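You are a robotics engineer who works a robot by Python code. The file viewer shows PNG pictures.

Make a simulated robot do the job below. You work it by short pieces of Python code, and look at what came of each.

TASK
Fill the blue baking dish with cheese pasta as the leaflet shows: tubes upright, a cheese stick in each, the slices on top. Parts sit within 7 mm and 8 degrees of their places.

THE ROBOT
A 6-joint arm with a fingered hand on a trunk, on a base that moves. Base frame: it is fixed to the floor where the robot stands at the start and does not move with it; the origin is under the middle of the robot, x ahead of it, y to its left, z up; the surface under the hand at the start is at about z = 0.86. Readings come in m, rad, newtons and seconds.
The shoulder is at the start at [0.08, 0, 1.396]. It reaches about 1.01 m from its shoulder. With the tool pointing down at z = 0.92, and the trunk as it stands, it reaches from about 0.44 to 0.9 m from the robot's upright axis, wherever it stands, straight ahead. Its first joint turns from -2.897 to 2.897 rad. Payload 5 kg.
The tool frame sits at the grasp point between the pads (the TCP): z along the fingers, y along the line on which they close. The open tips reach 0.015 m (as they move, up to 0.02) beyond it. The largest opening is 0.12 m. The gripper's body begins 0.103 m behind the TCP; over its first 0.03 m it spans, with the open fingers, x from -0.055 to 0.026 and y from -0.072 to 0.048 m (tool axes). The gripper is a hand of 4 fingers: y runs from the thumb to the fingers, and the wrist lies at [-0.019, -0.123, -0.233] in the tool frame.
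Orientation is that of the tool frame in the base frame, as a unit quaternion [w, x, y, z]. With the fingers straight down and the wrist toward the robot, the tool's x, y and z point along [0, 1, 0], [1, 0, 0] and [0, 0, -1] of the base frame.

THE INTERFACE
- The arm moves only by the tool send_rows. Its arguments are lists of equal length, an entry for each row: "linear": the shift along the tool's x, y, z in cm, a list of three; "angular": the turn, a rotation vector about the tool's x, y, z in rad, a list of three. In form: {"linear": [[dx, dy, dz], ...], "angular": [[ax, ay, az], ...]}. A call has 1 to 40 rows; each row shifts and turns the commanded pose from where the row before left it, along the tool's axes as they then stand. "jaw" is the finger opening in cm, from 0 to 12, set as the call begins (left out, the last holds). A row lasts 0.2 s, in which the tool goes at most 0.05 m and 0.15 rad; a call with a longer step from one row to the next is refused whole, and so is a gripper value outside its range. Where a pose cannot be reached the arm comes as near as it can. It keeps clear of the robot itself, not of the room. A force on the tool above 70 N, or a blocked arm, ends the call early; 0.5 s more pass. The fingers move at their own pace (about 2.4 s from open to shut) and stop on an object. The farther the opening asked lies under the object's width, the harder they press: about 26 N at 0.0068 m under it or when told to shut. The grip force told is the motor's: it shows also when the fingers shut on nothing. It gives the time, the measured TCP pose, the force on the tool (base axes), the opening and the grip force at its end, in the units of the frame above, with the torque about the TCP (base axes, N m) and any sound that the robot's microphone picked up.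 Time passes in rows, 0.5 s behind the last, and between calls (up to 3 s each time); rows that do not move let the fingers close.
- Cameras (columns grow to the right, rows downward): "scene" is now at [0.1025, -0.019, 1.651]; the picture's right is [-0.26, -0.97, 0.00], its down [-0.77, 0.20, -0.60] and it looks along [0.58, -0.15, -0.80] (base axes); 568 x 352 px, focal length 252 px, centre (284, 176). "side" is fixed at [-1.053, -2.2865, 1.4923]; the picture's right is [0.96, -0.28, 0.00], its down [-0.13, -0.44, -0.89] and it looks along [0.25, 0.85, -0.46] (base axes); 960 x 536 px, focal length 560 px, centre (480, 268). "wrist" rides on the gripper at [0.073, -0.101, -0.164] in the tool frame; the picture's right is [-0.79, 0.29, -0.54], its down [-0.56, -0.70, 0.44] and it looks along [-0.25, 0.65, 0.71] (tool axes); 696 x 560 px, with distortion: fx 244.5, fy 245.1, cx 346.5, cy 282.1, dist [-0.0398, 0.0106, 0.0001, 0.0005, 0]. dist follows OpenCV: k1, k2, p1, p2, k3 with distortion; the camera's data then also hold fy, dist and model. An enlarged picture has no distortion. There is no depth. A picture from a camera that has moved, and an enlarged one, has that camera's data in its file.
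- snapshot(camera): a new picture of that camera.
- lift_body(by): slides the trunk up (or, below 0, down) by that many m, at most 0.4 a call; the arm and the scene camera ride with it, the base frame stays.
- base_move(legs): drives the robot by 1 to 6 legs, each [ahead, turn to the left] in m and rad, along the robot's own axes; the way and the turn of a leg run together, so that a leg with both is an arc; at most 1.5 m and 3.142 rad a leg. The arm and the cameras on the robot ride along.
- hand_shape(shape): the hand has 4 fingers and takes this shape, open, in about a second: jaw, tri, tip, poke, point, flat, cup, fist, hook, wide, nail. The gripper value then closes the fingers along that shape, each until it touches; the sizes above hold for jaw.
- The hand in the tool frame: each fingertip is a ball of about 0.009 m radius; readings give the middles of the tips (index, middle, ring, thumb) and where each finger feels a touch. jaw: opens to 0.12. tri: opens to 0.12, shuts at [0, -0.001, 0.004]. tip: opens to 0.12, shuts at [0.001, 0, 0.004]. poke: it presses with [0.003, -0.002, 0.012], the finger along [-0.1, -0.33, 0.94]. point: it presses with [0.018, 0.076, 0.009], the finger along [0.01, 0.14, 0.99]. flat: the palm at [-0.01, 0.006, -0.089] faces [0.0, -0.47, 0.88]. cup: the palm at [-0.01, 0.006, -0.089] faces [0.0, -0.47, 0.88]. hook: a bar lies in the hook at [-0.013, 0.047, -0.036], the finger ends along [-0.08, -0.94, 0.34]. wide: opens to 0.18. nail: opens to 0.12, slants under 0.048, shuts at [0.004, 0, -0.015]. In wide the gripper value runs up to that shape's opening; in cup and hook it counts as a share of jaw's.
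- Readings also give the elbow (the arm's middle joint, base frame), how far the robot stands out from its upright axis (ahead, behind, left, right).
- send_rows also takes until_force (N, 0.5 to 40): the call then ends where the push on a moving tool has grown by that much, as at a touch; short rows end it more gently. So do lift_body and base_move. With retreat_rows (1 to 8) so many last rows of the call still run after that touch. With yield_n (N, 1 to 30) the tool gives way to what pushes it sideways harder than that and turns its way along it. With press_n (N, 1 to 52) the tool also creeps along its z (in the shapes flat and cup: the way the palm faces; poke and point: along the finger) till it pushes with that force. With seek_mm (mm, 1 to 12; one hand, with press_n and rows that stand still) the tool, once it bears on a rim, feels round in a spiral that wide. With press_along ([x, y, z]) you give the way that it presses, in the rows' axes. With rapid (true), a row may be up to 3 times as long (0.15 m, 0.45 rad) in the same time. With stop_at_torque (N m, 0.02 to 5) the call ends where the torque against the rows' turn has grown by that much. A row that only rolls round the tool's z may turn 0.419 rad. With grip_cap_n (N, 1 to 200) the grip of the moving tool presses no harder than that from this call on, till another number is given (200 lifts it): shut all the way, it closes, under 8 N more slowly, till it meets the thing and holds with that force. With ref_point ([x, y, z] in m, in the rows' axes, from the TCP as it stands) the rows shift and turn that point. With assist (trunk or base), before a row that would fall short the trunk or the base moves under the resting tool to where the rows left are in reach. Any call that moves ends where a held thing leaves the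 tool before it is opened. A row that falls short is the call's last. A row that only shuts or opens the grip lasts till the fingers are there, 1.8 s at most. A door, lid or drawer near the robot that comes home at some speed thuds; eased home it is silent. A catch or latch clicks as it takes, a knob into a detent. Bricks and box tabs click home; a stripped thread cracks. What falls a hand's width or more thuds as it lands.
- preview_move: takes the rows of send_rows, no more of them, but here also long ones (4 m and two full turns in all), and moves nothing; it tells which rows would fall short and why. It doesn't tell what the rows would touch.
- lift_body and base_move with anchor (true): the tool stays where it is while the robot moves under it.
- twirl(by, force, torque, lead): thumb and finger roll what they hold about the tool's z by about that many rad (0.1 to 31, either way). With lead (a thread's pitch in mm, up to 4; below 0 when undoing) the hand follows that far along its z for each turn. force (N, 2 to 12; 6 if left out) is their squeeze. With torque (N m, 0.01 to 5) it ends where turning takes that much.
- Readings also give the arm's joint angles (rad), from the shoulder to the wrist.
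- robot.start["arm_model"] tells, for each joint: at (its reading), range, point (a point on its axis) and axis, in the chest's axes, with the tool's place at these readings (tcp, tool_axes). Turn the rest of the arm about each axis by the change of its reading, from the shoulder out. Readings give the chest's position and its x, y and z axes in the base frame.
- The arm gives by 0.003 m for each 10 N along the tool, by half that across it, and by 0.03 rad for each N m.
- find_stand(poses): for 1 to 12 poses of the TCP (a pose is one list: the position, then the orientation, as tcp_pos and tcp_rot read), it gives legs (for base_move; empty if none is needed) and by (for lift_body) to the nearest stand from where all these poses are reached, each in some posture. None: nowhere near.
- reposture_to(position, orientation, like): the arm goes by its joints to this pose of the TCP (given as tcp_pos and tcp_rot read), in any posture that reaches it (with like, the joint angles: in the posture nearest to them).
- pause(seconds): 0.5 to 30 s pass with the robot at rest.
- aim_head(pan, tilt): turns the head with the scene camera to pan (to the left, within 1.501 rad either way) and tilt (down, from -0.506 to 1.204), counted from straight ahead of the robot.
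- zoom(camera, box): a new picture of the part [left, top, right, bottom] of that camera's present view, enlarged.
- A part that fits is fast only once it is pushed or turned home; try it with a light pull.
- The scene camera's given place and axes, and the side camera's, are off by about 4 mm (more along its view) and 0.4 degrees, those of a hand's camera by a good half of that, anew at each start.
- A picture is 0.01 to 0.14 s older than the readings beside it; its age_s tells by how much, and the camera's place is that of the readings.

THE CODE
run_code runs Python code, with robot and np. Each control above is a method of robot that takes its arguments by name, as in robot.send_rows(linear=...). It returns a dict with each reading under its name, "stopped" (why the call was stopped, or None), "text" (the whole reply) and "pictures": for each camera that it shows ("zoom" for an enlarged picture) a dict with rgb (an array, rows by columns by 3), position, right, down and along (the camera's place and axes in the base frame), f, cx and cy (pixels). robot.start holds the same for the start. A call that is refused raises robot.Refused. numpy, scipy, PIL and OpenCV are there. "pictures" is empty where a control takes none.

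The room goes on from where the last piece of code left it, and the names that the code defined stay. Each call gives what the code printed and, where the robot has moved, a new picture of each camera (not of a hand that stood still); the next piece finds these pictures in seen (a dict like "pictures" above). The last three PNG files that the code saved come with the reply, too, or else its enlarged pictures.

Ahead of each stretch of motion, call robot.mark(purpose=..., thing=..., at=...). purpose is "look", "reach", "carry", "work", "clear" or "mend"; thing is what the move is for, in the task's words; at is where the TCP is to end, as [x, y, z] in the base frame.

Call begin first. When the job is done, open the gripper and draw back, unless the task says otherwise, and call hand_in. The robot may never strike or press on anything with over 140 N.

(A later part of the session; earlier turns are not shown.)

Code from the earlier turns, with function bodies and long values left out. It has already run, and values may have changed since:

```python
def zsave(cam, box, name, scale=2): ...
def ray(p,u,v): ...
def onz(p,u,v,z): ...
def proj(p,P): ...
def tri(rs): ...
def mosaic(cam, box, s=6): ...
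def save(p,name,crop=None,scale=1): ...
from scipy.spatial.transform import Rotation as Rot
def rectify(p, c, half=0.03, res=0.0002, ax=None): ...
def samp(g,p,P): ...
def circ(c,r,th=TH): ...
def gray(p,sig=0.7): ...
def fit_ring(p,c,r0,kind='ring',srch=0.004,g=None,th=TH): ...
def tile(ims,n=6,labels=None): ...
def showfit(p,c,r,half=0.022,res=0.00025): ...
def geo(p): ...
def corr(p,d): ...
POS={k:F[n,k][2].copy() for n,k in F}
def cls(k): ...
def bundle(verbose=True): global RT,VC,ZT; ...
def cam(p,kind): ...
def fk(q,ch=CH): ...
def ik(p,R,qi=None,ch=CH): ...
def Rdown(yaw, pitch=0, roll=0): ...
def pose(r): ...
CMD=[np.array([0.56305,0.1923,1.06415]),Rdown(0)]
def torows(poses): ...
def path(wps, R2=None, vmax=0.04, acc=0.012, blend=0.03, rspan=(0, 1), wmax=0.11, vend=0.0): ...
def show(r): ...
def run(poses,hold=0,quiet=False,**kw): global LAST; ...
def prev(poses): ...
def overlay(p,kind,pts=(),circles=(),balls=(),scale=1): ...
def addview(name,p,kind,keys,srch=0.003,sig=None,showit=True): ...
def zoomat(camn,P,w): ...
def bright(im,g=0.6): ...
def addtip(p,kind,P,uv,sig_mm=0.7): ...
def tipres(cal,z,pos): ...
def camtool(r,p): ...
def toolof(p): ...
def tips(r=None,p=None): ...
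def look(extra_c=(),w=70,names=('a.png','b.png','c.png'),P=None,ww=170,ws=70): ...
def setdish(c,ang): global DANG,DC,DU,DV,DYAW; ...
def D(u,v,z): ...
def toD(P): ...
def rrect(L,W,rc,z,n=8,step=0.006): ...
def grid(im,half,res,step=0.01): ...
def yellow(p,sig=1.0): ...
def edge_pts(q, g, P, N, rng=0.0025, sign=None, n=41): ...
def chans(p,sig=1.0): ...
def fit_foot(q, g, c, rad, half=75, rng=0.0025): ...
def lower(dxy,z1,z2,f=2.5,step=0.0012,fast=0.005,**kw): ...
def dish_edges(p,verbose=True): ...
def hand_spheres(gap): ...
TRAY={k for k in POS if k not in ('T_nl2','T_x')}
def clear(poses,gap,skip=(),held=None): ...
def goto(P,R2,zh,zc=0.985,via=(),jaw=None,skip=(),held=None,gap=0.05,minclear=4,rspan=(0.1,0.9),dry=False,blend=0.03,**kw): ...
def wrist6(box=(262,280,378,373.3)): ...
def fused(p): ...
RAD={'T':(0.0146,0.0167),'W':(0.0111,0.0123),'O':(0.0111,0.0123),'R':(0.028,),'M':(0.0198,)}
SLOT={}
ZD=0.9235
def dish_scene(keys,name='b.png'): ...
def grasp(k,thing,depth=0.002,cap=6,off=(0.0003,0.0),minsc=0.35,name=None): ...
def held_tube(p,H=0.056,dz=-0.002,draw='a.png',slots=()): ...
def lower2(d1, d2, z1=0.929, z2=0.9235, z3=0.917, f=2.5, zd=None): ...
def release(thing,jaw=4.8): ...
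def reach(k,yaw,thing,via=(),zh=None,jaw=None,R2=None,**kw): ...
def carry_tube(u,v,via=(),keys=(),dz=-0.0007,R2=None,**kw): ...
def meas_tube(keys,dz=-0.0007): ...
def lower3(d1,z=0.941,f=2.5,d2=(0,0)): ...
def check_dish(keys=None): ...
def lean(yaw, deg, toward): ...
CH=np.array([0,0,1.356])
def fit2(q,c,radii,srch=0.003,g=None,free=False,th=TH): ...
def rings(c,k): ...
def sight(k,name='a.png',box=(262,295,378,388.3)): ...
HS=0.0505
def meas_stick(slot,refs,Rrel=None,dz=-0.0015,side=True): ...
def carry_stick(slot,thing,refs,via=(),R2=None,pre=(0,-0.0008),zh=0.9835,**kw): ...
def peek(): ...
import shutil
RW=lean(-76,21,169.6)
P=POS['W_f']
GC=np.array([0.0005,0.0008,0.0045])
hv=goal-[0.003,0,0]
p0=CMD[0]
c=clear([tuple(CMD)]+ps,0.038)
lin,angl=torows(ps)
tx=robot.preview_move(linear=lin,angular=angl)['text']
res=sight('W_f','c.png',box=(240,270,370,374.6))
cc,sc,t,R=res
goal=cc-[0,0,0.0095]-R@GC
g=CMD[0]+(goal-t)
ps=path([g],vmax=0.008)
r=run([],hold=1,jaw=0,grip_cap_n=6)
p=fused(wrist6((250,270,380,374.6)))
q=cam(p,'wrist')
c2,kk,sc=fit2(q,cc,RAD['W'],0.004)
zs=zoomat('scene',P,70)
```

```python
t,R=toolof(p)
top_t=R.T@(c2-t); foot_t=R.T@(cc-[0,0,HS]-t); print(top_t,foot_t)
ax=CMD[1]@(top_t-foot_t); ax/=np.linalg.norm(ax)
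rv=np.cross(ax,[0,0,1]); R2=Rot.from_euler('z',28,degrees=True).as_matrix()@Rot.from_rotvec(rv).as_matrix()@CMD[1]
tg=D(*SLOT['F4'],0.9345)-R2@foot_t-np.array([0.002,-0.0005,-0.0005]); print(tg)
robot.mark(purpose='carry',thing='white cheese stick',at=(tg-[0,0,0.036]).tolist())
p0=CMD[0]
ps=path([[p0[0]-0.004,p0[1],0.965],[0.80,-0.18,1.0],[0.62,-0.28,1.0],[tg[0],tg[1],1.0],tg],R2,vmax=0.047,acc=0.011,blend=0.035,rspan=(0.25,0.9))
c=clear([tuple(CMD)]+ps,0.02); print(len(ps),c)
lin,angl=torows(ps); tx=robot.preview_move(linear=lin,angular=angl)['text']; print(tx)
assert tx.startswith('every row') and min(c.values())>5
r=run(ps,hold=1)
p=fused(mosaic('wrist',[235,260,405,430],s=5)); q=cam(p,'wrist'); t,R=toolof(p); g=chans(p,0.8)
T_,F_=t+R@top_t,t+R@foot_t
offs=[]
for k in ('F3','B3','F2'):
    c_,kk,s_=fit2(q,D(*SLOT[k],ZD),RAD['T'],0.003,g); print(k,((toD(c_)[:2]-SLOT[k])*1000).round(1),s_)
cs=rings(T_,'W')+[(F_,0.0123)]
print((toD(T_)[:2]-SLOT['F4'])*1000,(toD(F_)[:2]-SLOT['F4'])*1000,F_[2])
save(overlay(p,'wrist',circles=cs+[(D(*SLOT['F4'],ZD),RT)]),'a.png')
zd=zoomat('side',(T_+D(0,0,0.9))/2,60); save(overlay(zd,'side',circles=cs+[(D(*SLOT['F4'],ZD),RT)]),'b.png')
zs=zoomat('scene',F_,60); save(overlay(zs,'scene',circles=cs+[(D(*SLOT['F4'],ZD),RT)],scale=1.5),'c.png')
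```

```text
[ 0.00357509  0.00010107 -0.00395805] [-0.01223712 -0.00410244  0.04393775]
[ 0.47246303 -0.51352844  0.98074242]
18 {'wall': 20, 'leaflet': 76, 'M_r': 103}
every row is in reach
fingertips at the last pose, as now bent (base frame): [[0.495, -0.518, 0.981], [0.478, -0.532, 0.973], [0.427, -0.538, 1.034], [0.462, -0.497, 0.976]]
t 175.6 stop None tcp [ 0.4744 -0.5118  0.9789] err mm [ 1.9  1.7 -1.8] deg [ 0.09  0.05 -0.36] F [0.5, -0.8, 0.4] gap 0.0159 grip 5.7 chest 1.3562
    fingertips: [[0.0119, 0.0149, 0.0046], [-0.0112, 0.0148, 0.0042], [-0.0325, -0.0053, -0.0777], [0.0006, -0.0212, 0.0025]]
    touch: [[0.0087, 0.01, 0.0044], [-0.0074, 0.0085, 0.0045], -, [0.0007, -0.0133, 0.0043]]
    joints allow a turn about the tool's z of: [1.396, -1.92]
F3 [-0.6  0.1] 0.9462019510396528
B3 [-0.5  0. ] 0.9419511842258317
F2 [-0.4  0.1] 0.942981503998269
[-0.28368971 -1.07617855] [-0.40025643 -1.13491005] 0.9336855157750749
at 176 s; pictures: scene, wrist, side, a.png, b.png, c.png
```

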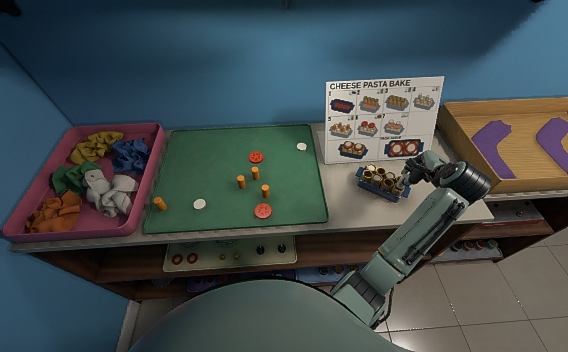

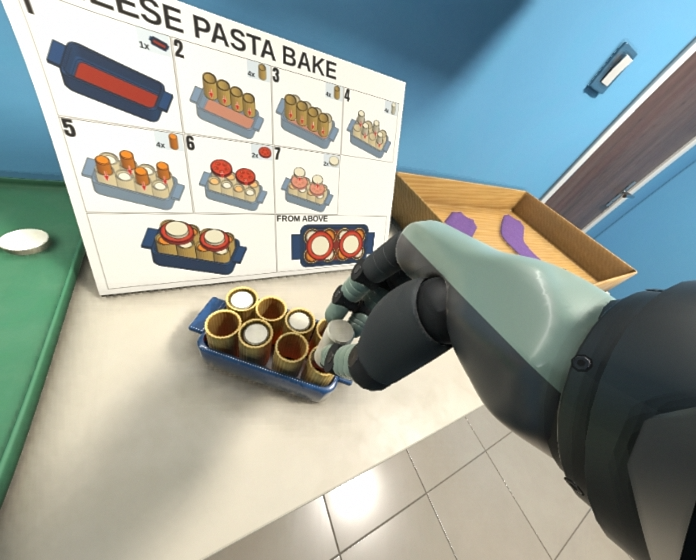

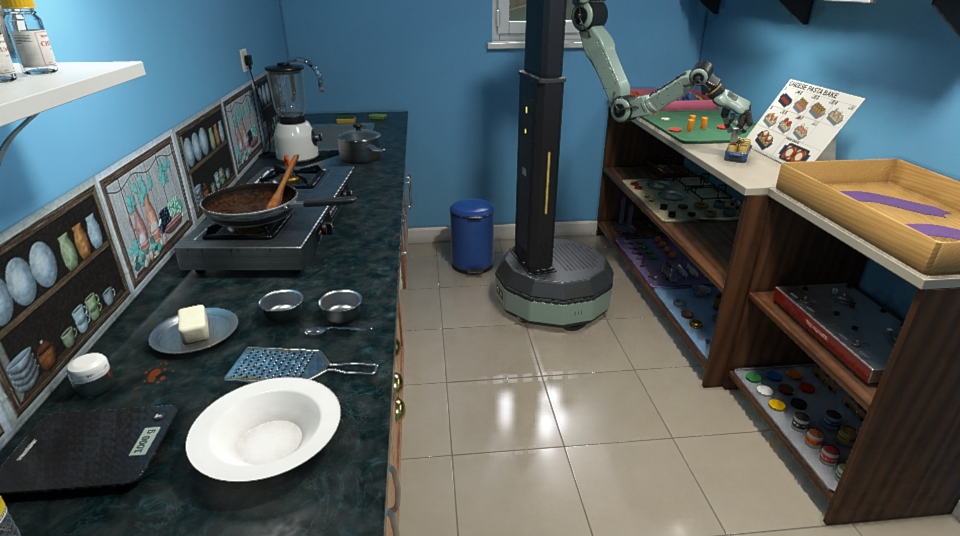

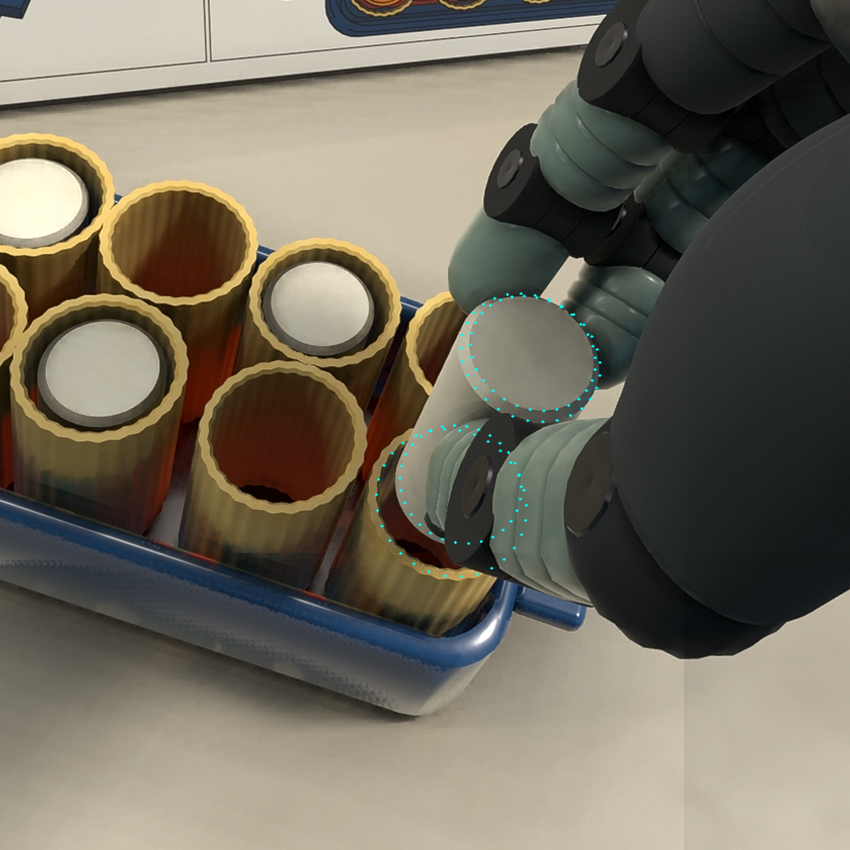

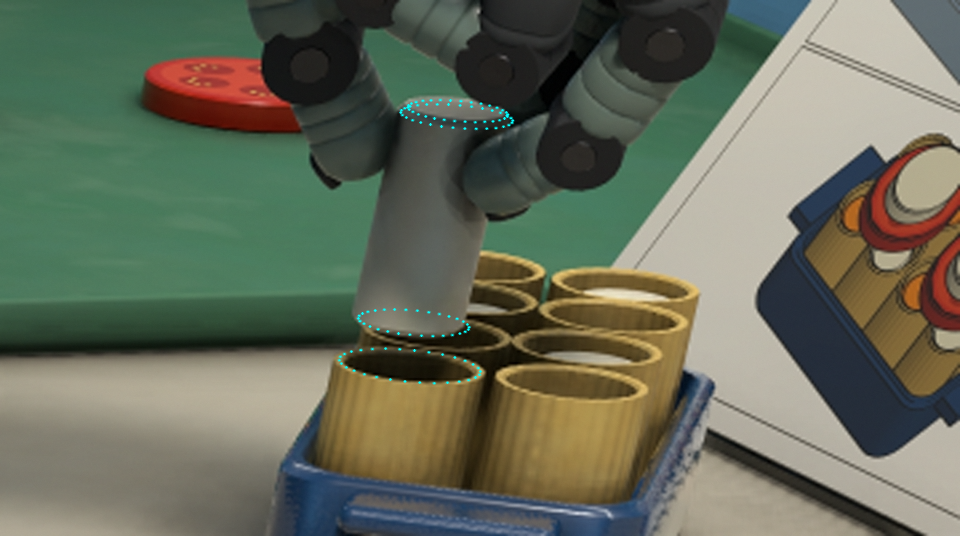

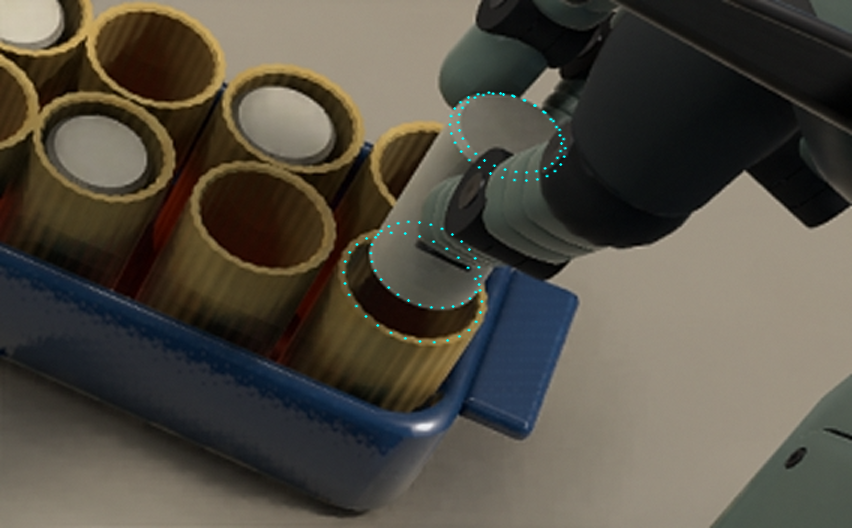

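```python
r=lower3((0.0,0.001),z=0.9445)
peek()
for k,ys in (('O_f',(-45,-35)),('O_b',(-45,-60,-20)),('O_l',(-45,-30)),('O_ll',(-20,-10,0))):
    P=POS[k]
    for y in ys: 
        R2=Rdown(y); print(k,y,clear([(P+[0,0,0.05],R2),(P-[0,0,0.002],R2)],0.038,skip=(k,)),[ik(P+[0,0,dz],R2,ch=CH)[0][5].round(2) for dz in (0,0.088)])
```

```text
t 177.8 stop None tcp [ 0.4763 -0.514   0.9437] err mm [ 3.1  0.2 -0.8] deg [ 0.09  0.05 -0.36] F [0.1, 1.0, 0.1] gap 0.0159 grip 6.3 chest 1.3562
    fingertips: [[0.0119, 0.0149, 0.0046], [-0.0112, 0.0148, 0.0042], [-0.0335, -0.0045, -0.0775], [0.0006, -0.0212, 0.0025]]
    touch: [[0.0081, 0.0096, 0.0043], [-0.0067, 0.0089, 0.0057], -, [0.0007, -0.0128, 0.0039]]
    joints allow a turn about the tool's z of: [1.571, -1.745]
O_f -45 {'R_f': 29, 'O_b': 40, 'O_l': 69} [np.float64(-1.74), np.float64(-1.97)]
O_f -35 {'R_f': 28, 'O_b': 33, 'O_l': 64} [np.float64(-1.69), np.float64(-1.93)]
O_b -45 {'O_l': 10, 'R_b': 45, 'O_f': 52} [np.float64(-1.67), np.float64(-1.86)]
O_b -60 {'O_l': 7, 'R_b': 48, 'O_f': 54} [np.float64(-1.77), np.float64(-1.94)]
O_b -20 {'O_l': 21, 'O_f': 40, 'R_b': 43} [np.float64(-1.56), np.float64(-1.78)]
O_l -45 {'O_b': -4, 'O_f': 51, 'R_b': 73} [np.float64(-1.74), np.float64(-1.93)]
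O_l -30 {'O_b': 2, 'O_f': 56, 'R_b': 75} [np.float64(-1.65), np.float64(-1.87)]
O_ll -20 {'M_l': 89, 'O_l': 215, 'O_b': 267} [np.float64(-1.69), np.float64(-1.88)]
O_ll -10 {'M_l': 93, 'O_l': 217, 'O_b': 270} [np.float64(-1.63), np.float64(-1.83)]
O_ll 0 {'M_l': 98, 'O_l': 221, 'O_b': 275} [np.float64(-1.58), np.float64(-1.79)]
at 178 s; pictures: scene, wrist, side, b.png, a.png
```

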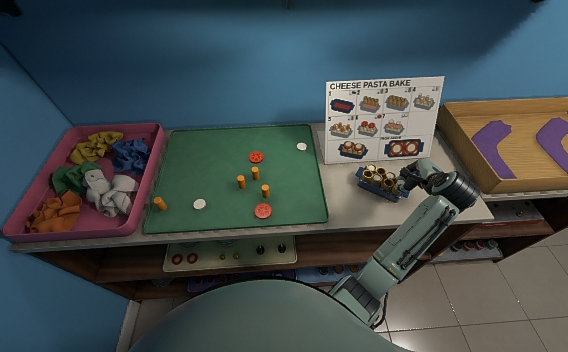

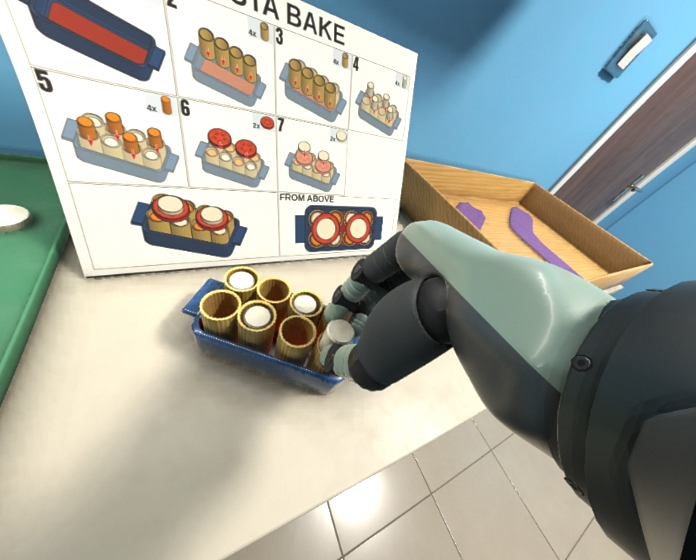

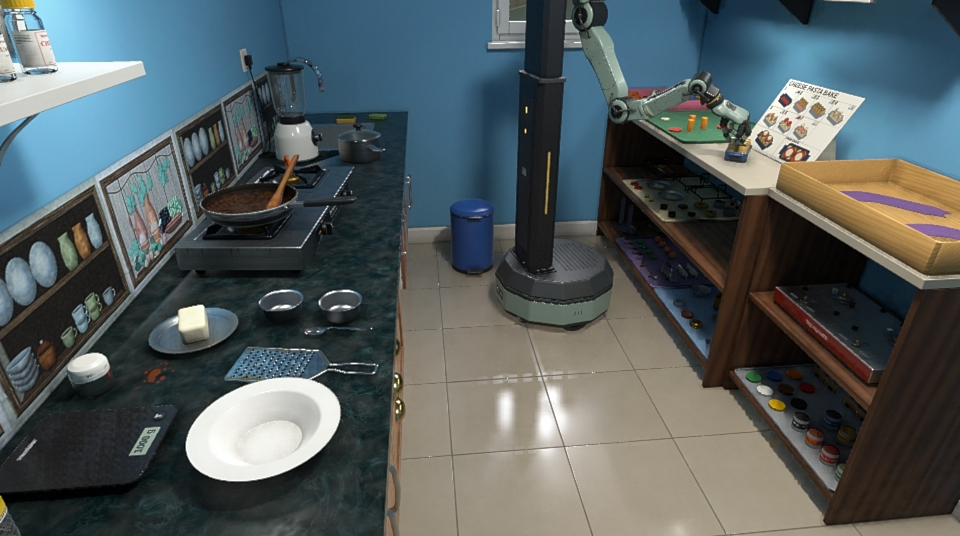

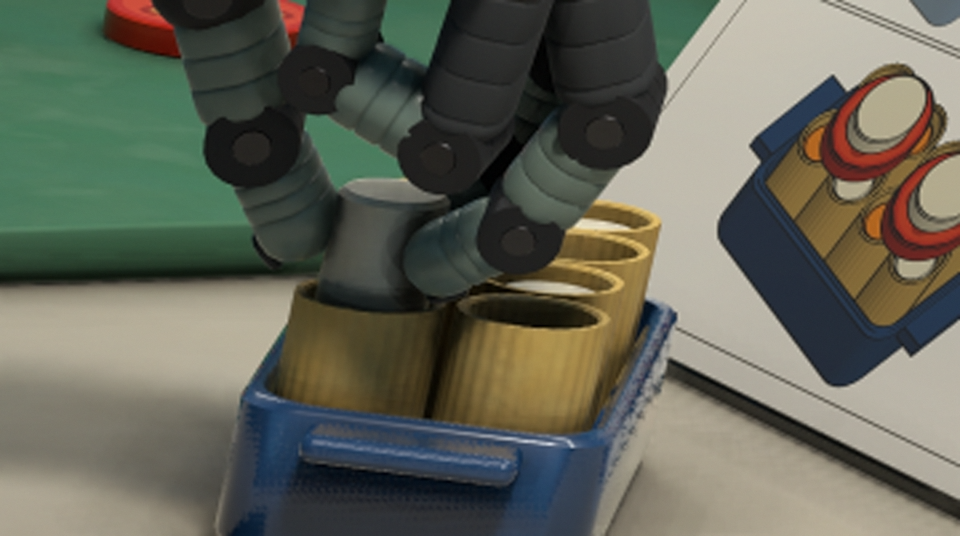

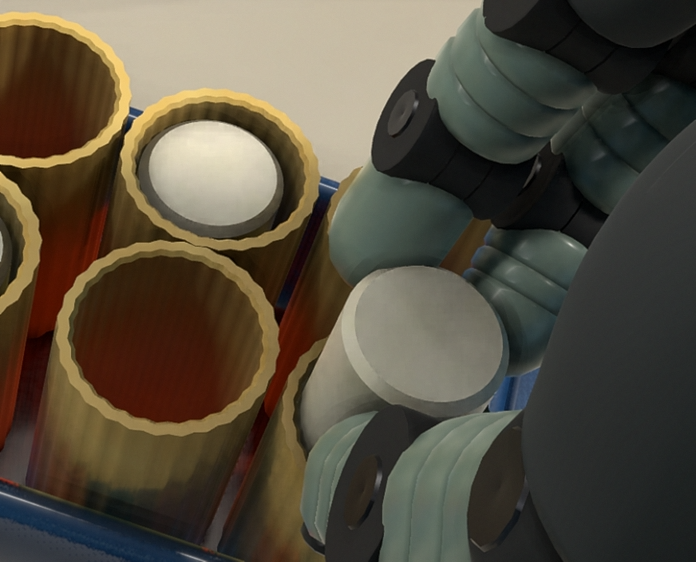

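```python
BIAS=np.array([0.0022,-0.0004,-0.0006])
def reach(k,yaw,thing,via=(),zh=None,jaw=None,R2=None,**kw):
    P=POS[k]; robot.mark(purpose='reach',thing=thing,at=[P[0],P[1],P[2]-0.002])
    return goto(P-[0.0018,0,0],Rdown(yaw) if R2 is None else R2,zh or P[2]+0.024,skip=(k,),via=via,jaw=jaw,**kw)
r=release('white cheese stick',jaw=3.8)
reach('O_f',-38,'orange cheese stick',zc=0.975,minclear=15)
check_dish()
res=sight('O_f','c.png')
```

```text
14 rows; clearance {'O_b': 44, 'R_f': 53, 'O_l': 71}
B1 [-53.1  17.1] 0.8; B2 [-19.5  18.4] 0.87; B3 [15.3 16.5] 0.83; B4 [51.5 17.5] 0.9; F1 [-54.7 -18.3] 0.94; F2 [-21.2 -15.9] 0.9; F3 [ 18.2 -17. ] 0.95; F4 [ 54.1 -18.4] 0.91; 
O_f seen off by [ 0.7 -0.4  0. ] score 0.9 in tool [-1.5  0.6 23.3]
at 183 s; pictures: scene, wrist, side, b.png, a.png, c.png
```

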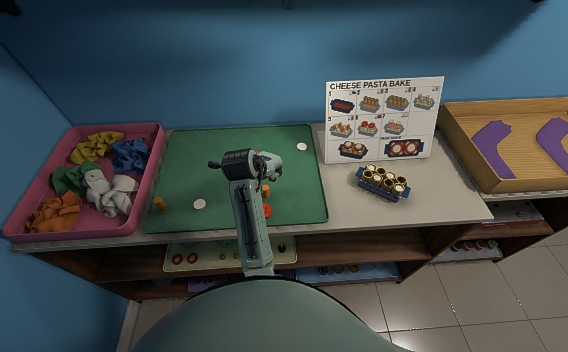

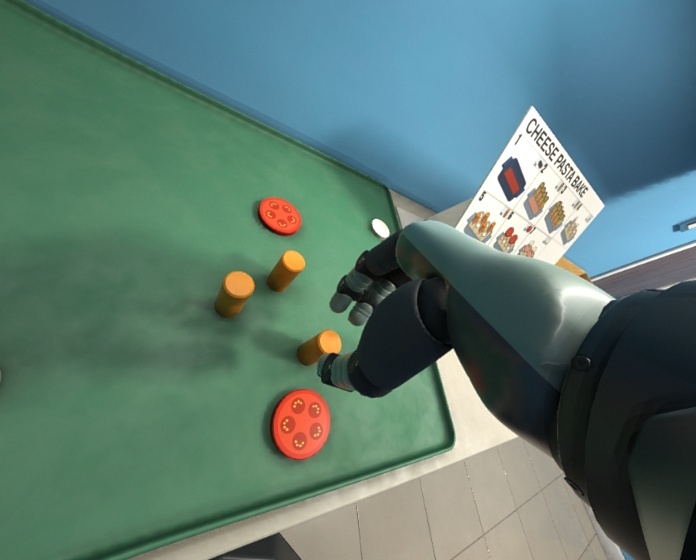

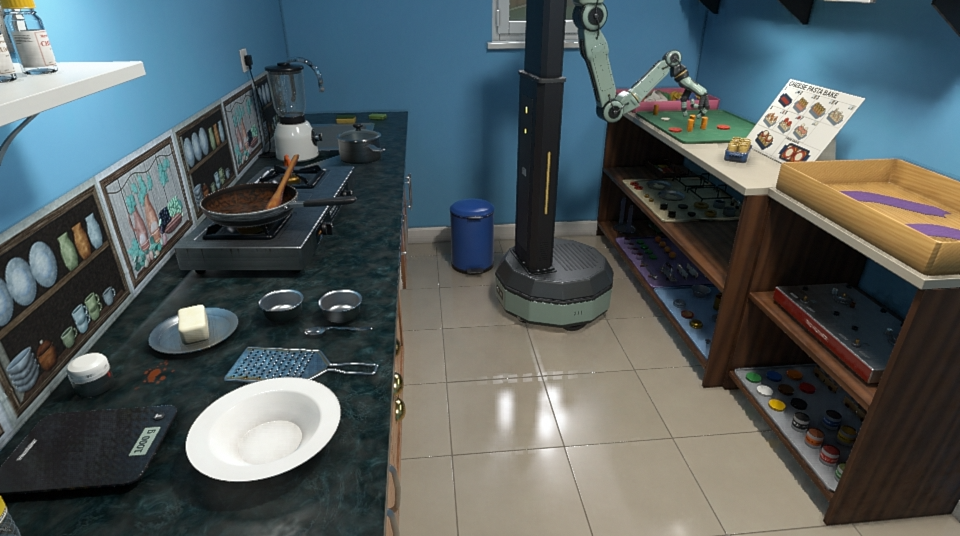

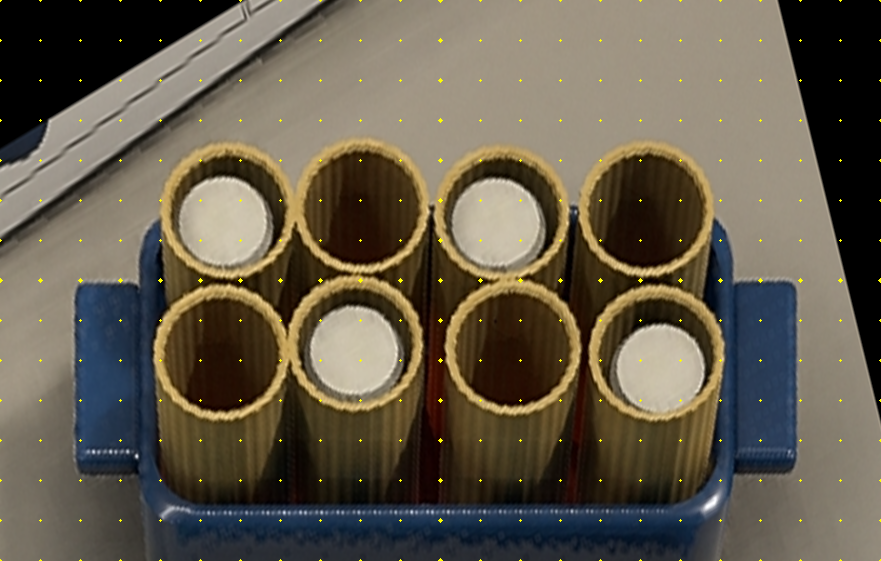

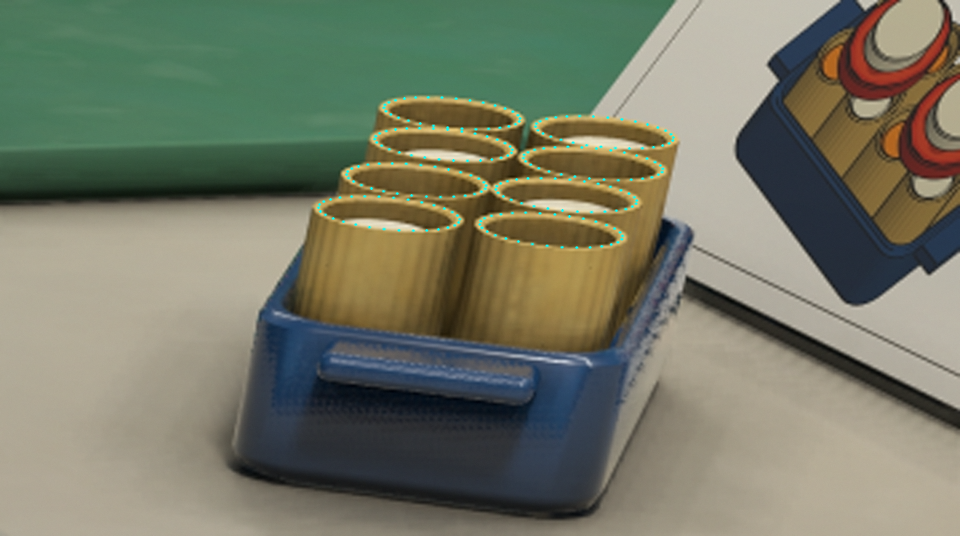

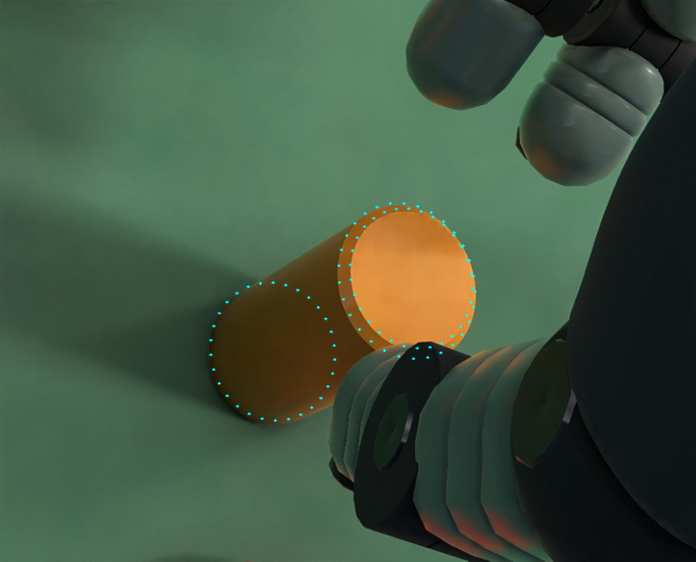

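```python
grasp('O_f','orange cheese stick',depth=0.0015,off=(0.0008,0.0008))
ft,tp_=carry_stick('B2','orange cheese stick',['F1','F2','B1'],minclear=10,pre=(0.001,-0.001))
```

```text
O_f seen off by [ 0.7 -0.4  0. ] score 0.9 in tool [-1.5  0.5 23.3]
t 185.0 stop None tcp [ 0.5911 -0.0796  0.917 ] err mm [ 3.3 -0.1  0.3] deg [ 0.   0.  -0.3] F [-0.6, 0.4, 0.4] gap 0.014 grip 4.5 chest 1.3562
    mean force: [0.1, -0.03, 0.11]
    fingertips: [[0.0115, 0.0149, 0.0054], [-0.0114, 0.0152, 0.0052], [-0.0332, -0.0073, -0.0656], [0.0004, -0.0215, 0.0033]]
    touch: [[0.0089, 0.009, 0.0054], [-0.0063, 0.0089, 0.0054], -, [0.0006, -0.0139, 0.0041]]
    joints allow a turn about the tool's z of: [0.698, -1.745]
14 rows; clearance {'R_f': 22, 'O_b': 42, 'O_l': 67}
t 188.4 stop None tcp [ 0.5546 -0.4867  0.9829] err mm [ 1.5  0.4 -0.6] deg [-0.15  0.06 -0.29] F [0.3, 0.0, -0.1] gap 0.0141 grip 6.1 chest 1.3562
    fingertips: [[0.0121, 0.0146, 0.0053], [-0.0114, 0.0148, 0.0047], [-0.0344, -0.0049, -0.0769], [0.0003, -0.0214, 0.0047]]
    touch: [[0.0086, 0.01, 0.0047], [-0.0064, 0.0088, 0.0034], -, [-0.0001, -0.0137, 0.0041]]
    joints allow a turn about the tool's z of: [1.571, -1.745]
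F1 [-0.6 -0. ] 0.92; F2 [-0.8 -0.2] 0.95; B1 [-0.7 -0.1] 0.91; 
from the bore: foot [-0.3 -2.3] top [-2.3 -1.5] foot z 0.9343 fit 0.78 0.05 in tool [ 2.9 -1.4 -1.5]
at 188 s; pictures: scene, wrist, side, a.png, b.png
```

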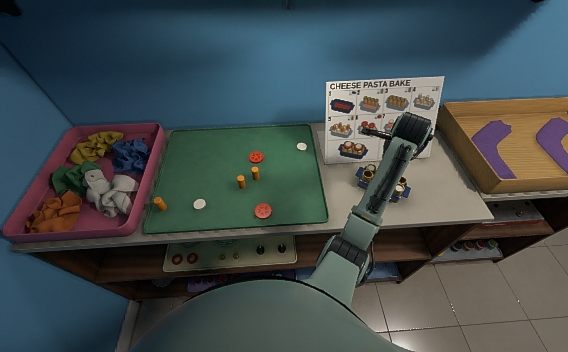

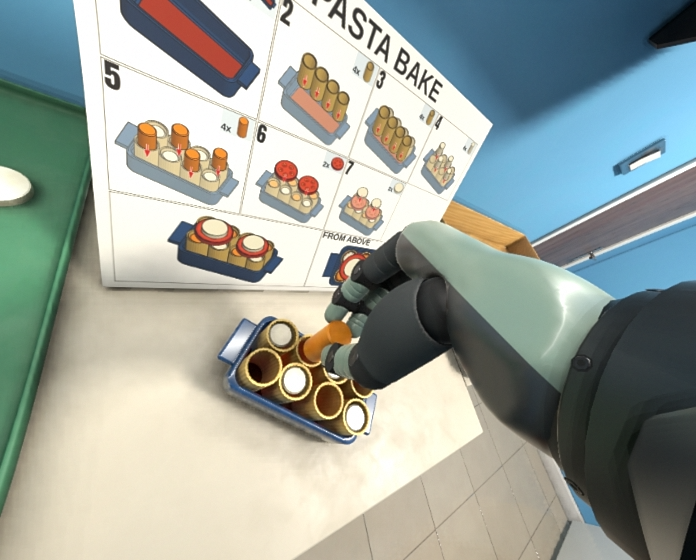

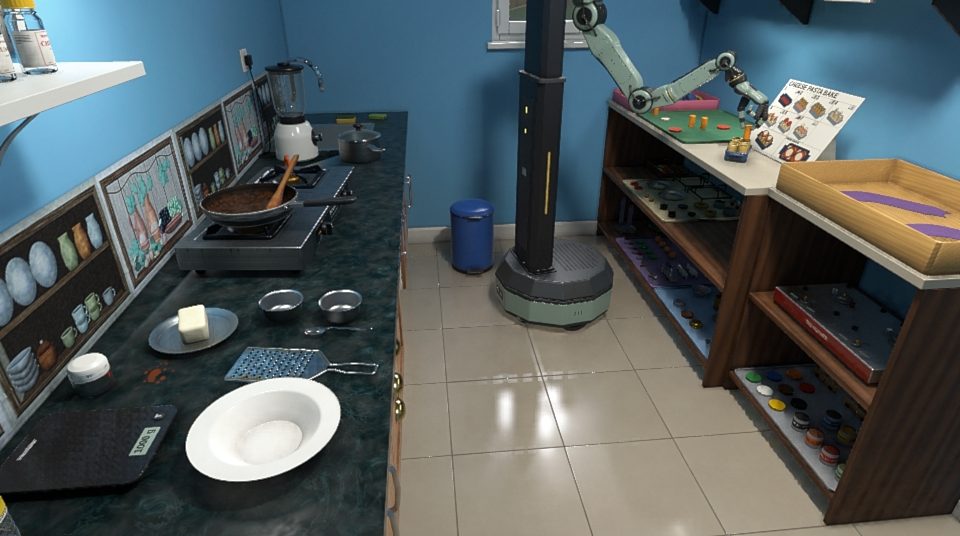

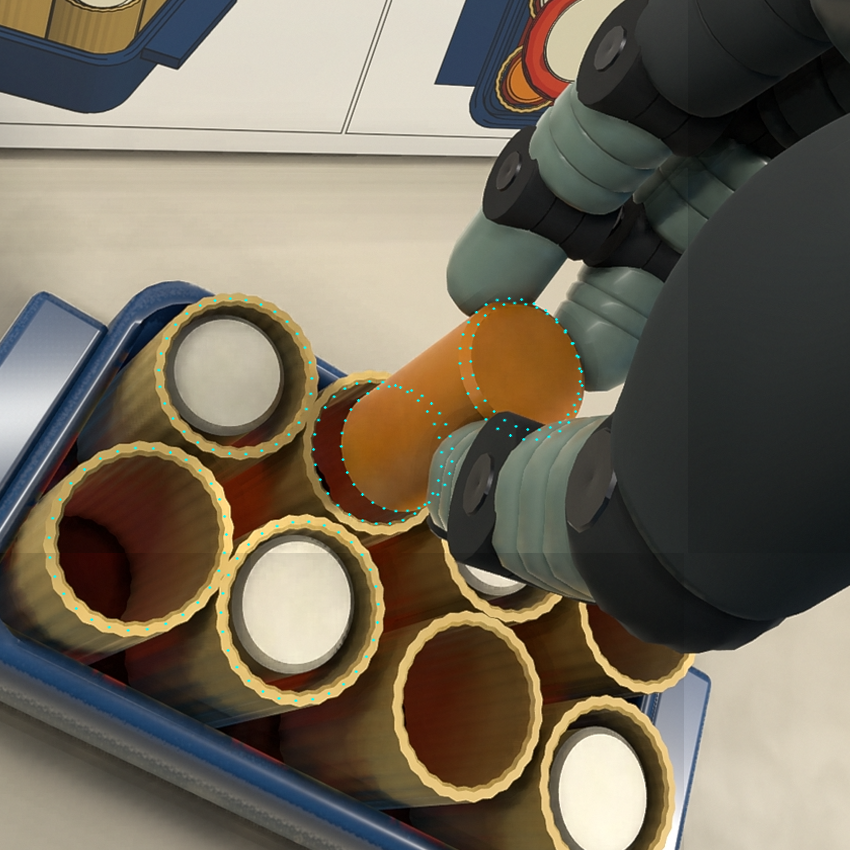

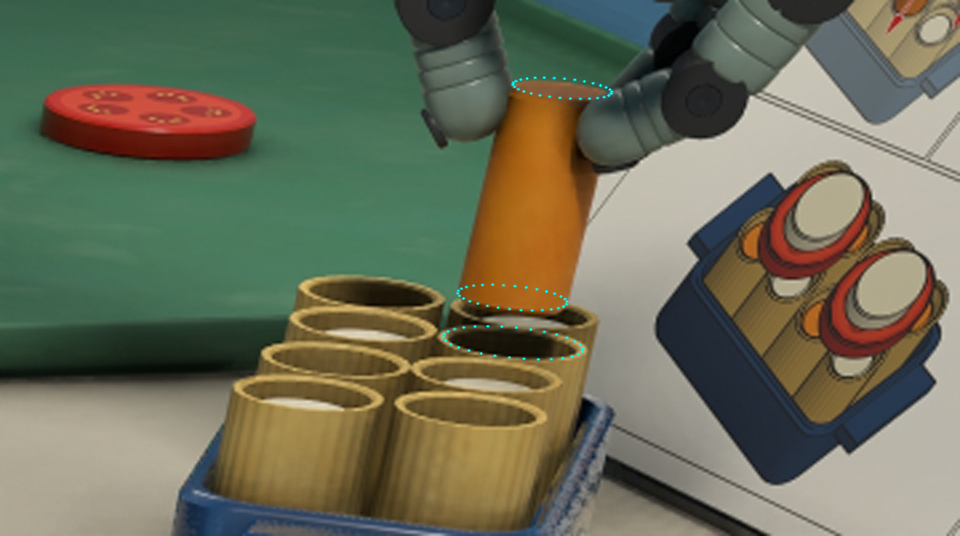

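```python
r=lower3((0.0003,0.0011),z=0.9408,d2=(0.0012,-0.0003))
peek()
```

```text
t 190.7 stop None tcp [ 0.5554 -0.4878  0.9389] err mm [ 2.8  0.9 -1.9] deg [-0.15  0.06 -0.29] F [0.1, -0.4, -0.2] gap 0.0136 grip 6.7 chest 1.3562
    fingertips: [[0.0116, 0.0157, 0.005], [-0.0108, 0.0149, 0.0045], [-0.0344, -0.0049, -0.0769], [0.0003, -0.0214, 0.0047]]
    touch: [[0.0084, 0.0104, 0.0044], [-0.0055, 0.0087, 0.0048], -, [-0.0003, -0.0136, 0.0044]]
    joints allow a turn about the tool's z of: [1.92, -1.571]
at 191 s; pictures: scene, wrist, side, b.png, a.png
```

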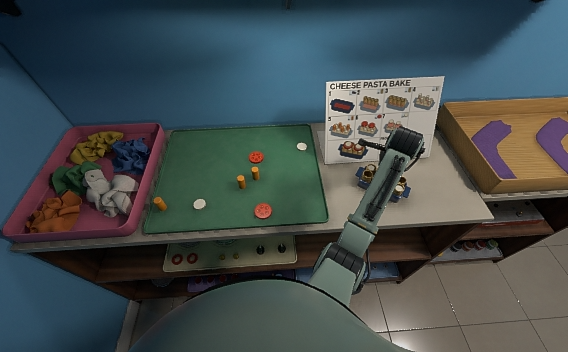

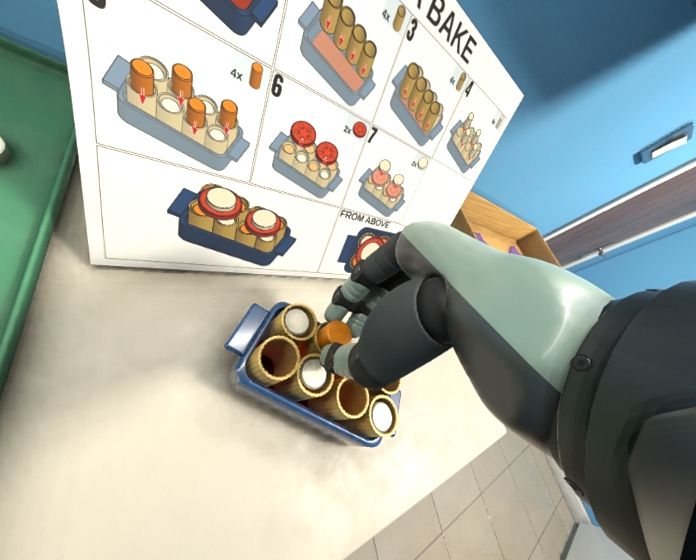

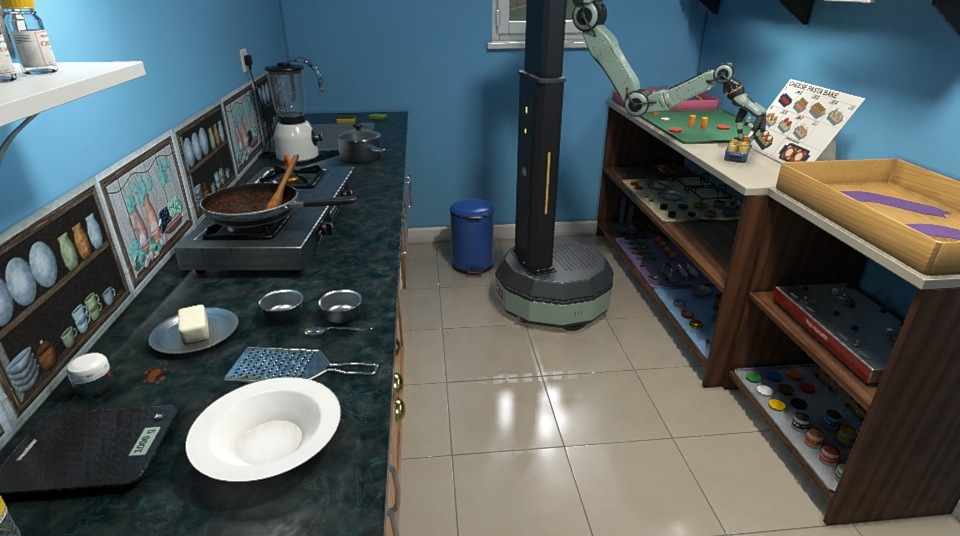

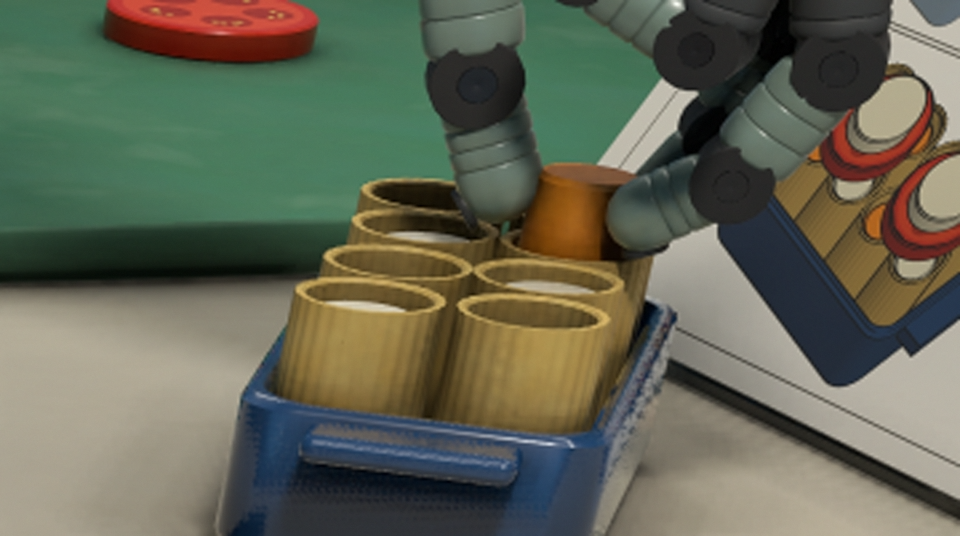

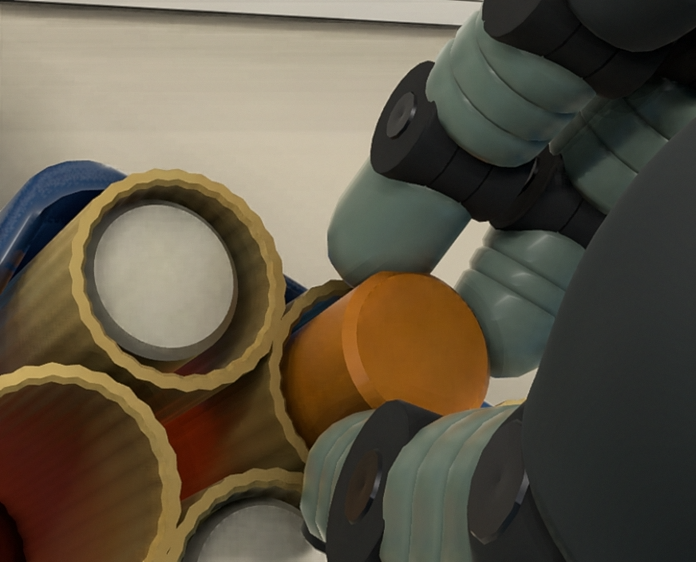

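```python
r=release('orange cheese stick',jaw=3.8)
reach('O_b',-25,'orange cheese stick',zc=0.975,minclear=12)
check_dish(); shutil.copy('b.png','c.png')
grasp('O_b','orange cheese stick',depth=0.0015,off=(0.0008,0.0005),minsc=0.6)
ft,tp_=carry_stick('B4','orange cheese stick',['F3','F4','B3'],minclear=10,pre=(0.001,-0.0005))
```

```text
14 rows; clearance {'O_l': 25, 'R_b': 63, 'leaflet': 71}
B1 [-54.   15.2] 0.81; B2 [-19.9  18.4] 0.86; B3 [15.5 16.4] 0.83; B4 [51.6 17.5] 0.9; F1 [-54.7 -18.3] 0.94; F2 [-21.1 -15.9] 0.9; F3 [ 18.3 -17. ] 0.95; F4 [ 54.2 -18.3] 0.91; 
O_b seen off by [1.  0.3 0. ] score 0.88 in tool [-0.2 -0.6 23.9]
t 197.9 stop None tcp [ 0.6767 -0.0593  0.9164] err mm [2.7 0.2 0.3] deg [ 0.35  0.09 -0.07] F [0.4, -0.2, -0.5] gap 0.0153 grip 4.6 chest 1.3561
    mean force: [0.03, -0.09, 0.24]
    fingertips: [[0.0109, 0.0171, 0.0051], [-0.0114, 0.0174, 0.0057], [-0.0329, -0.0086, -0.068], [0.0007, -0.0205, 0.0038]]
    touch: [[0.0074, 0.0103, 0.0051], [-0.0065, 0.0114, 0.0047], -, [0.0007, -0.0124, 0.0041]]
    joints allow a turn about the tool's z of: [1.047, -2.094]
16 rows; clearance {'O_l': 23, 'R_b': 50, 'R_f': 95}
t 201.7 stop None tcp [ 0.5051 -0.5369  0.9826] err mm [ 3.2 -0.5 -0.9] deg [-0.    0.    0.11] F [0.2, 0.3, -0.1] gap 0.0139 grip 5.9 chest 1.3562
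    fingertips: [[0.0111, 0.0161, 0.0051], [-0.0114, 0.0174, 0.0057], [-0.0327, -0.0052, -0.0782], [0.0, -0.0192, 0.0036]]
    touch: [[0.0073, 0.0107, 0.0046], [-0.0067, 0.0117, 0.005], -, [0.0006, -0.0111, 0.0034]]
    joints allow a turn about the tool's z of: [2.094, -1.571]
F3 [0.1 0.2] 0.97; F4 [-0.1  0.1] 0.97; B3 [-0.1  0.2] 0.95; 
from the bore: foot [-1.7  1.1] top [-1.9  1.5] foot z 0.9344 fit 0.77 0.04 in tool [ 1.2  0.1 -1.5]
at 202 s; pictures: scene, wrist, side, c.png, a.png, b.png
```

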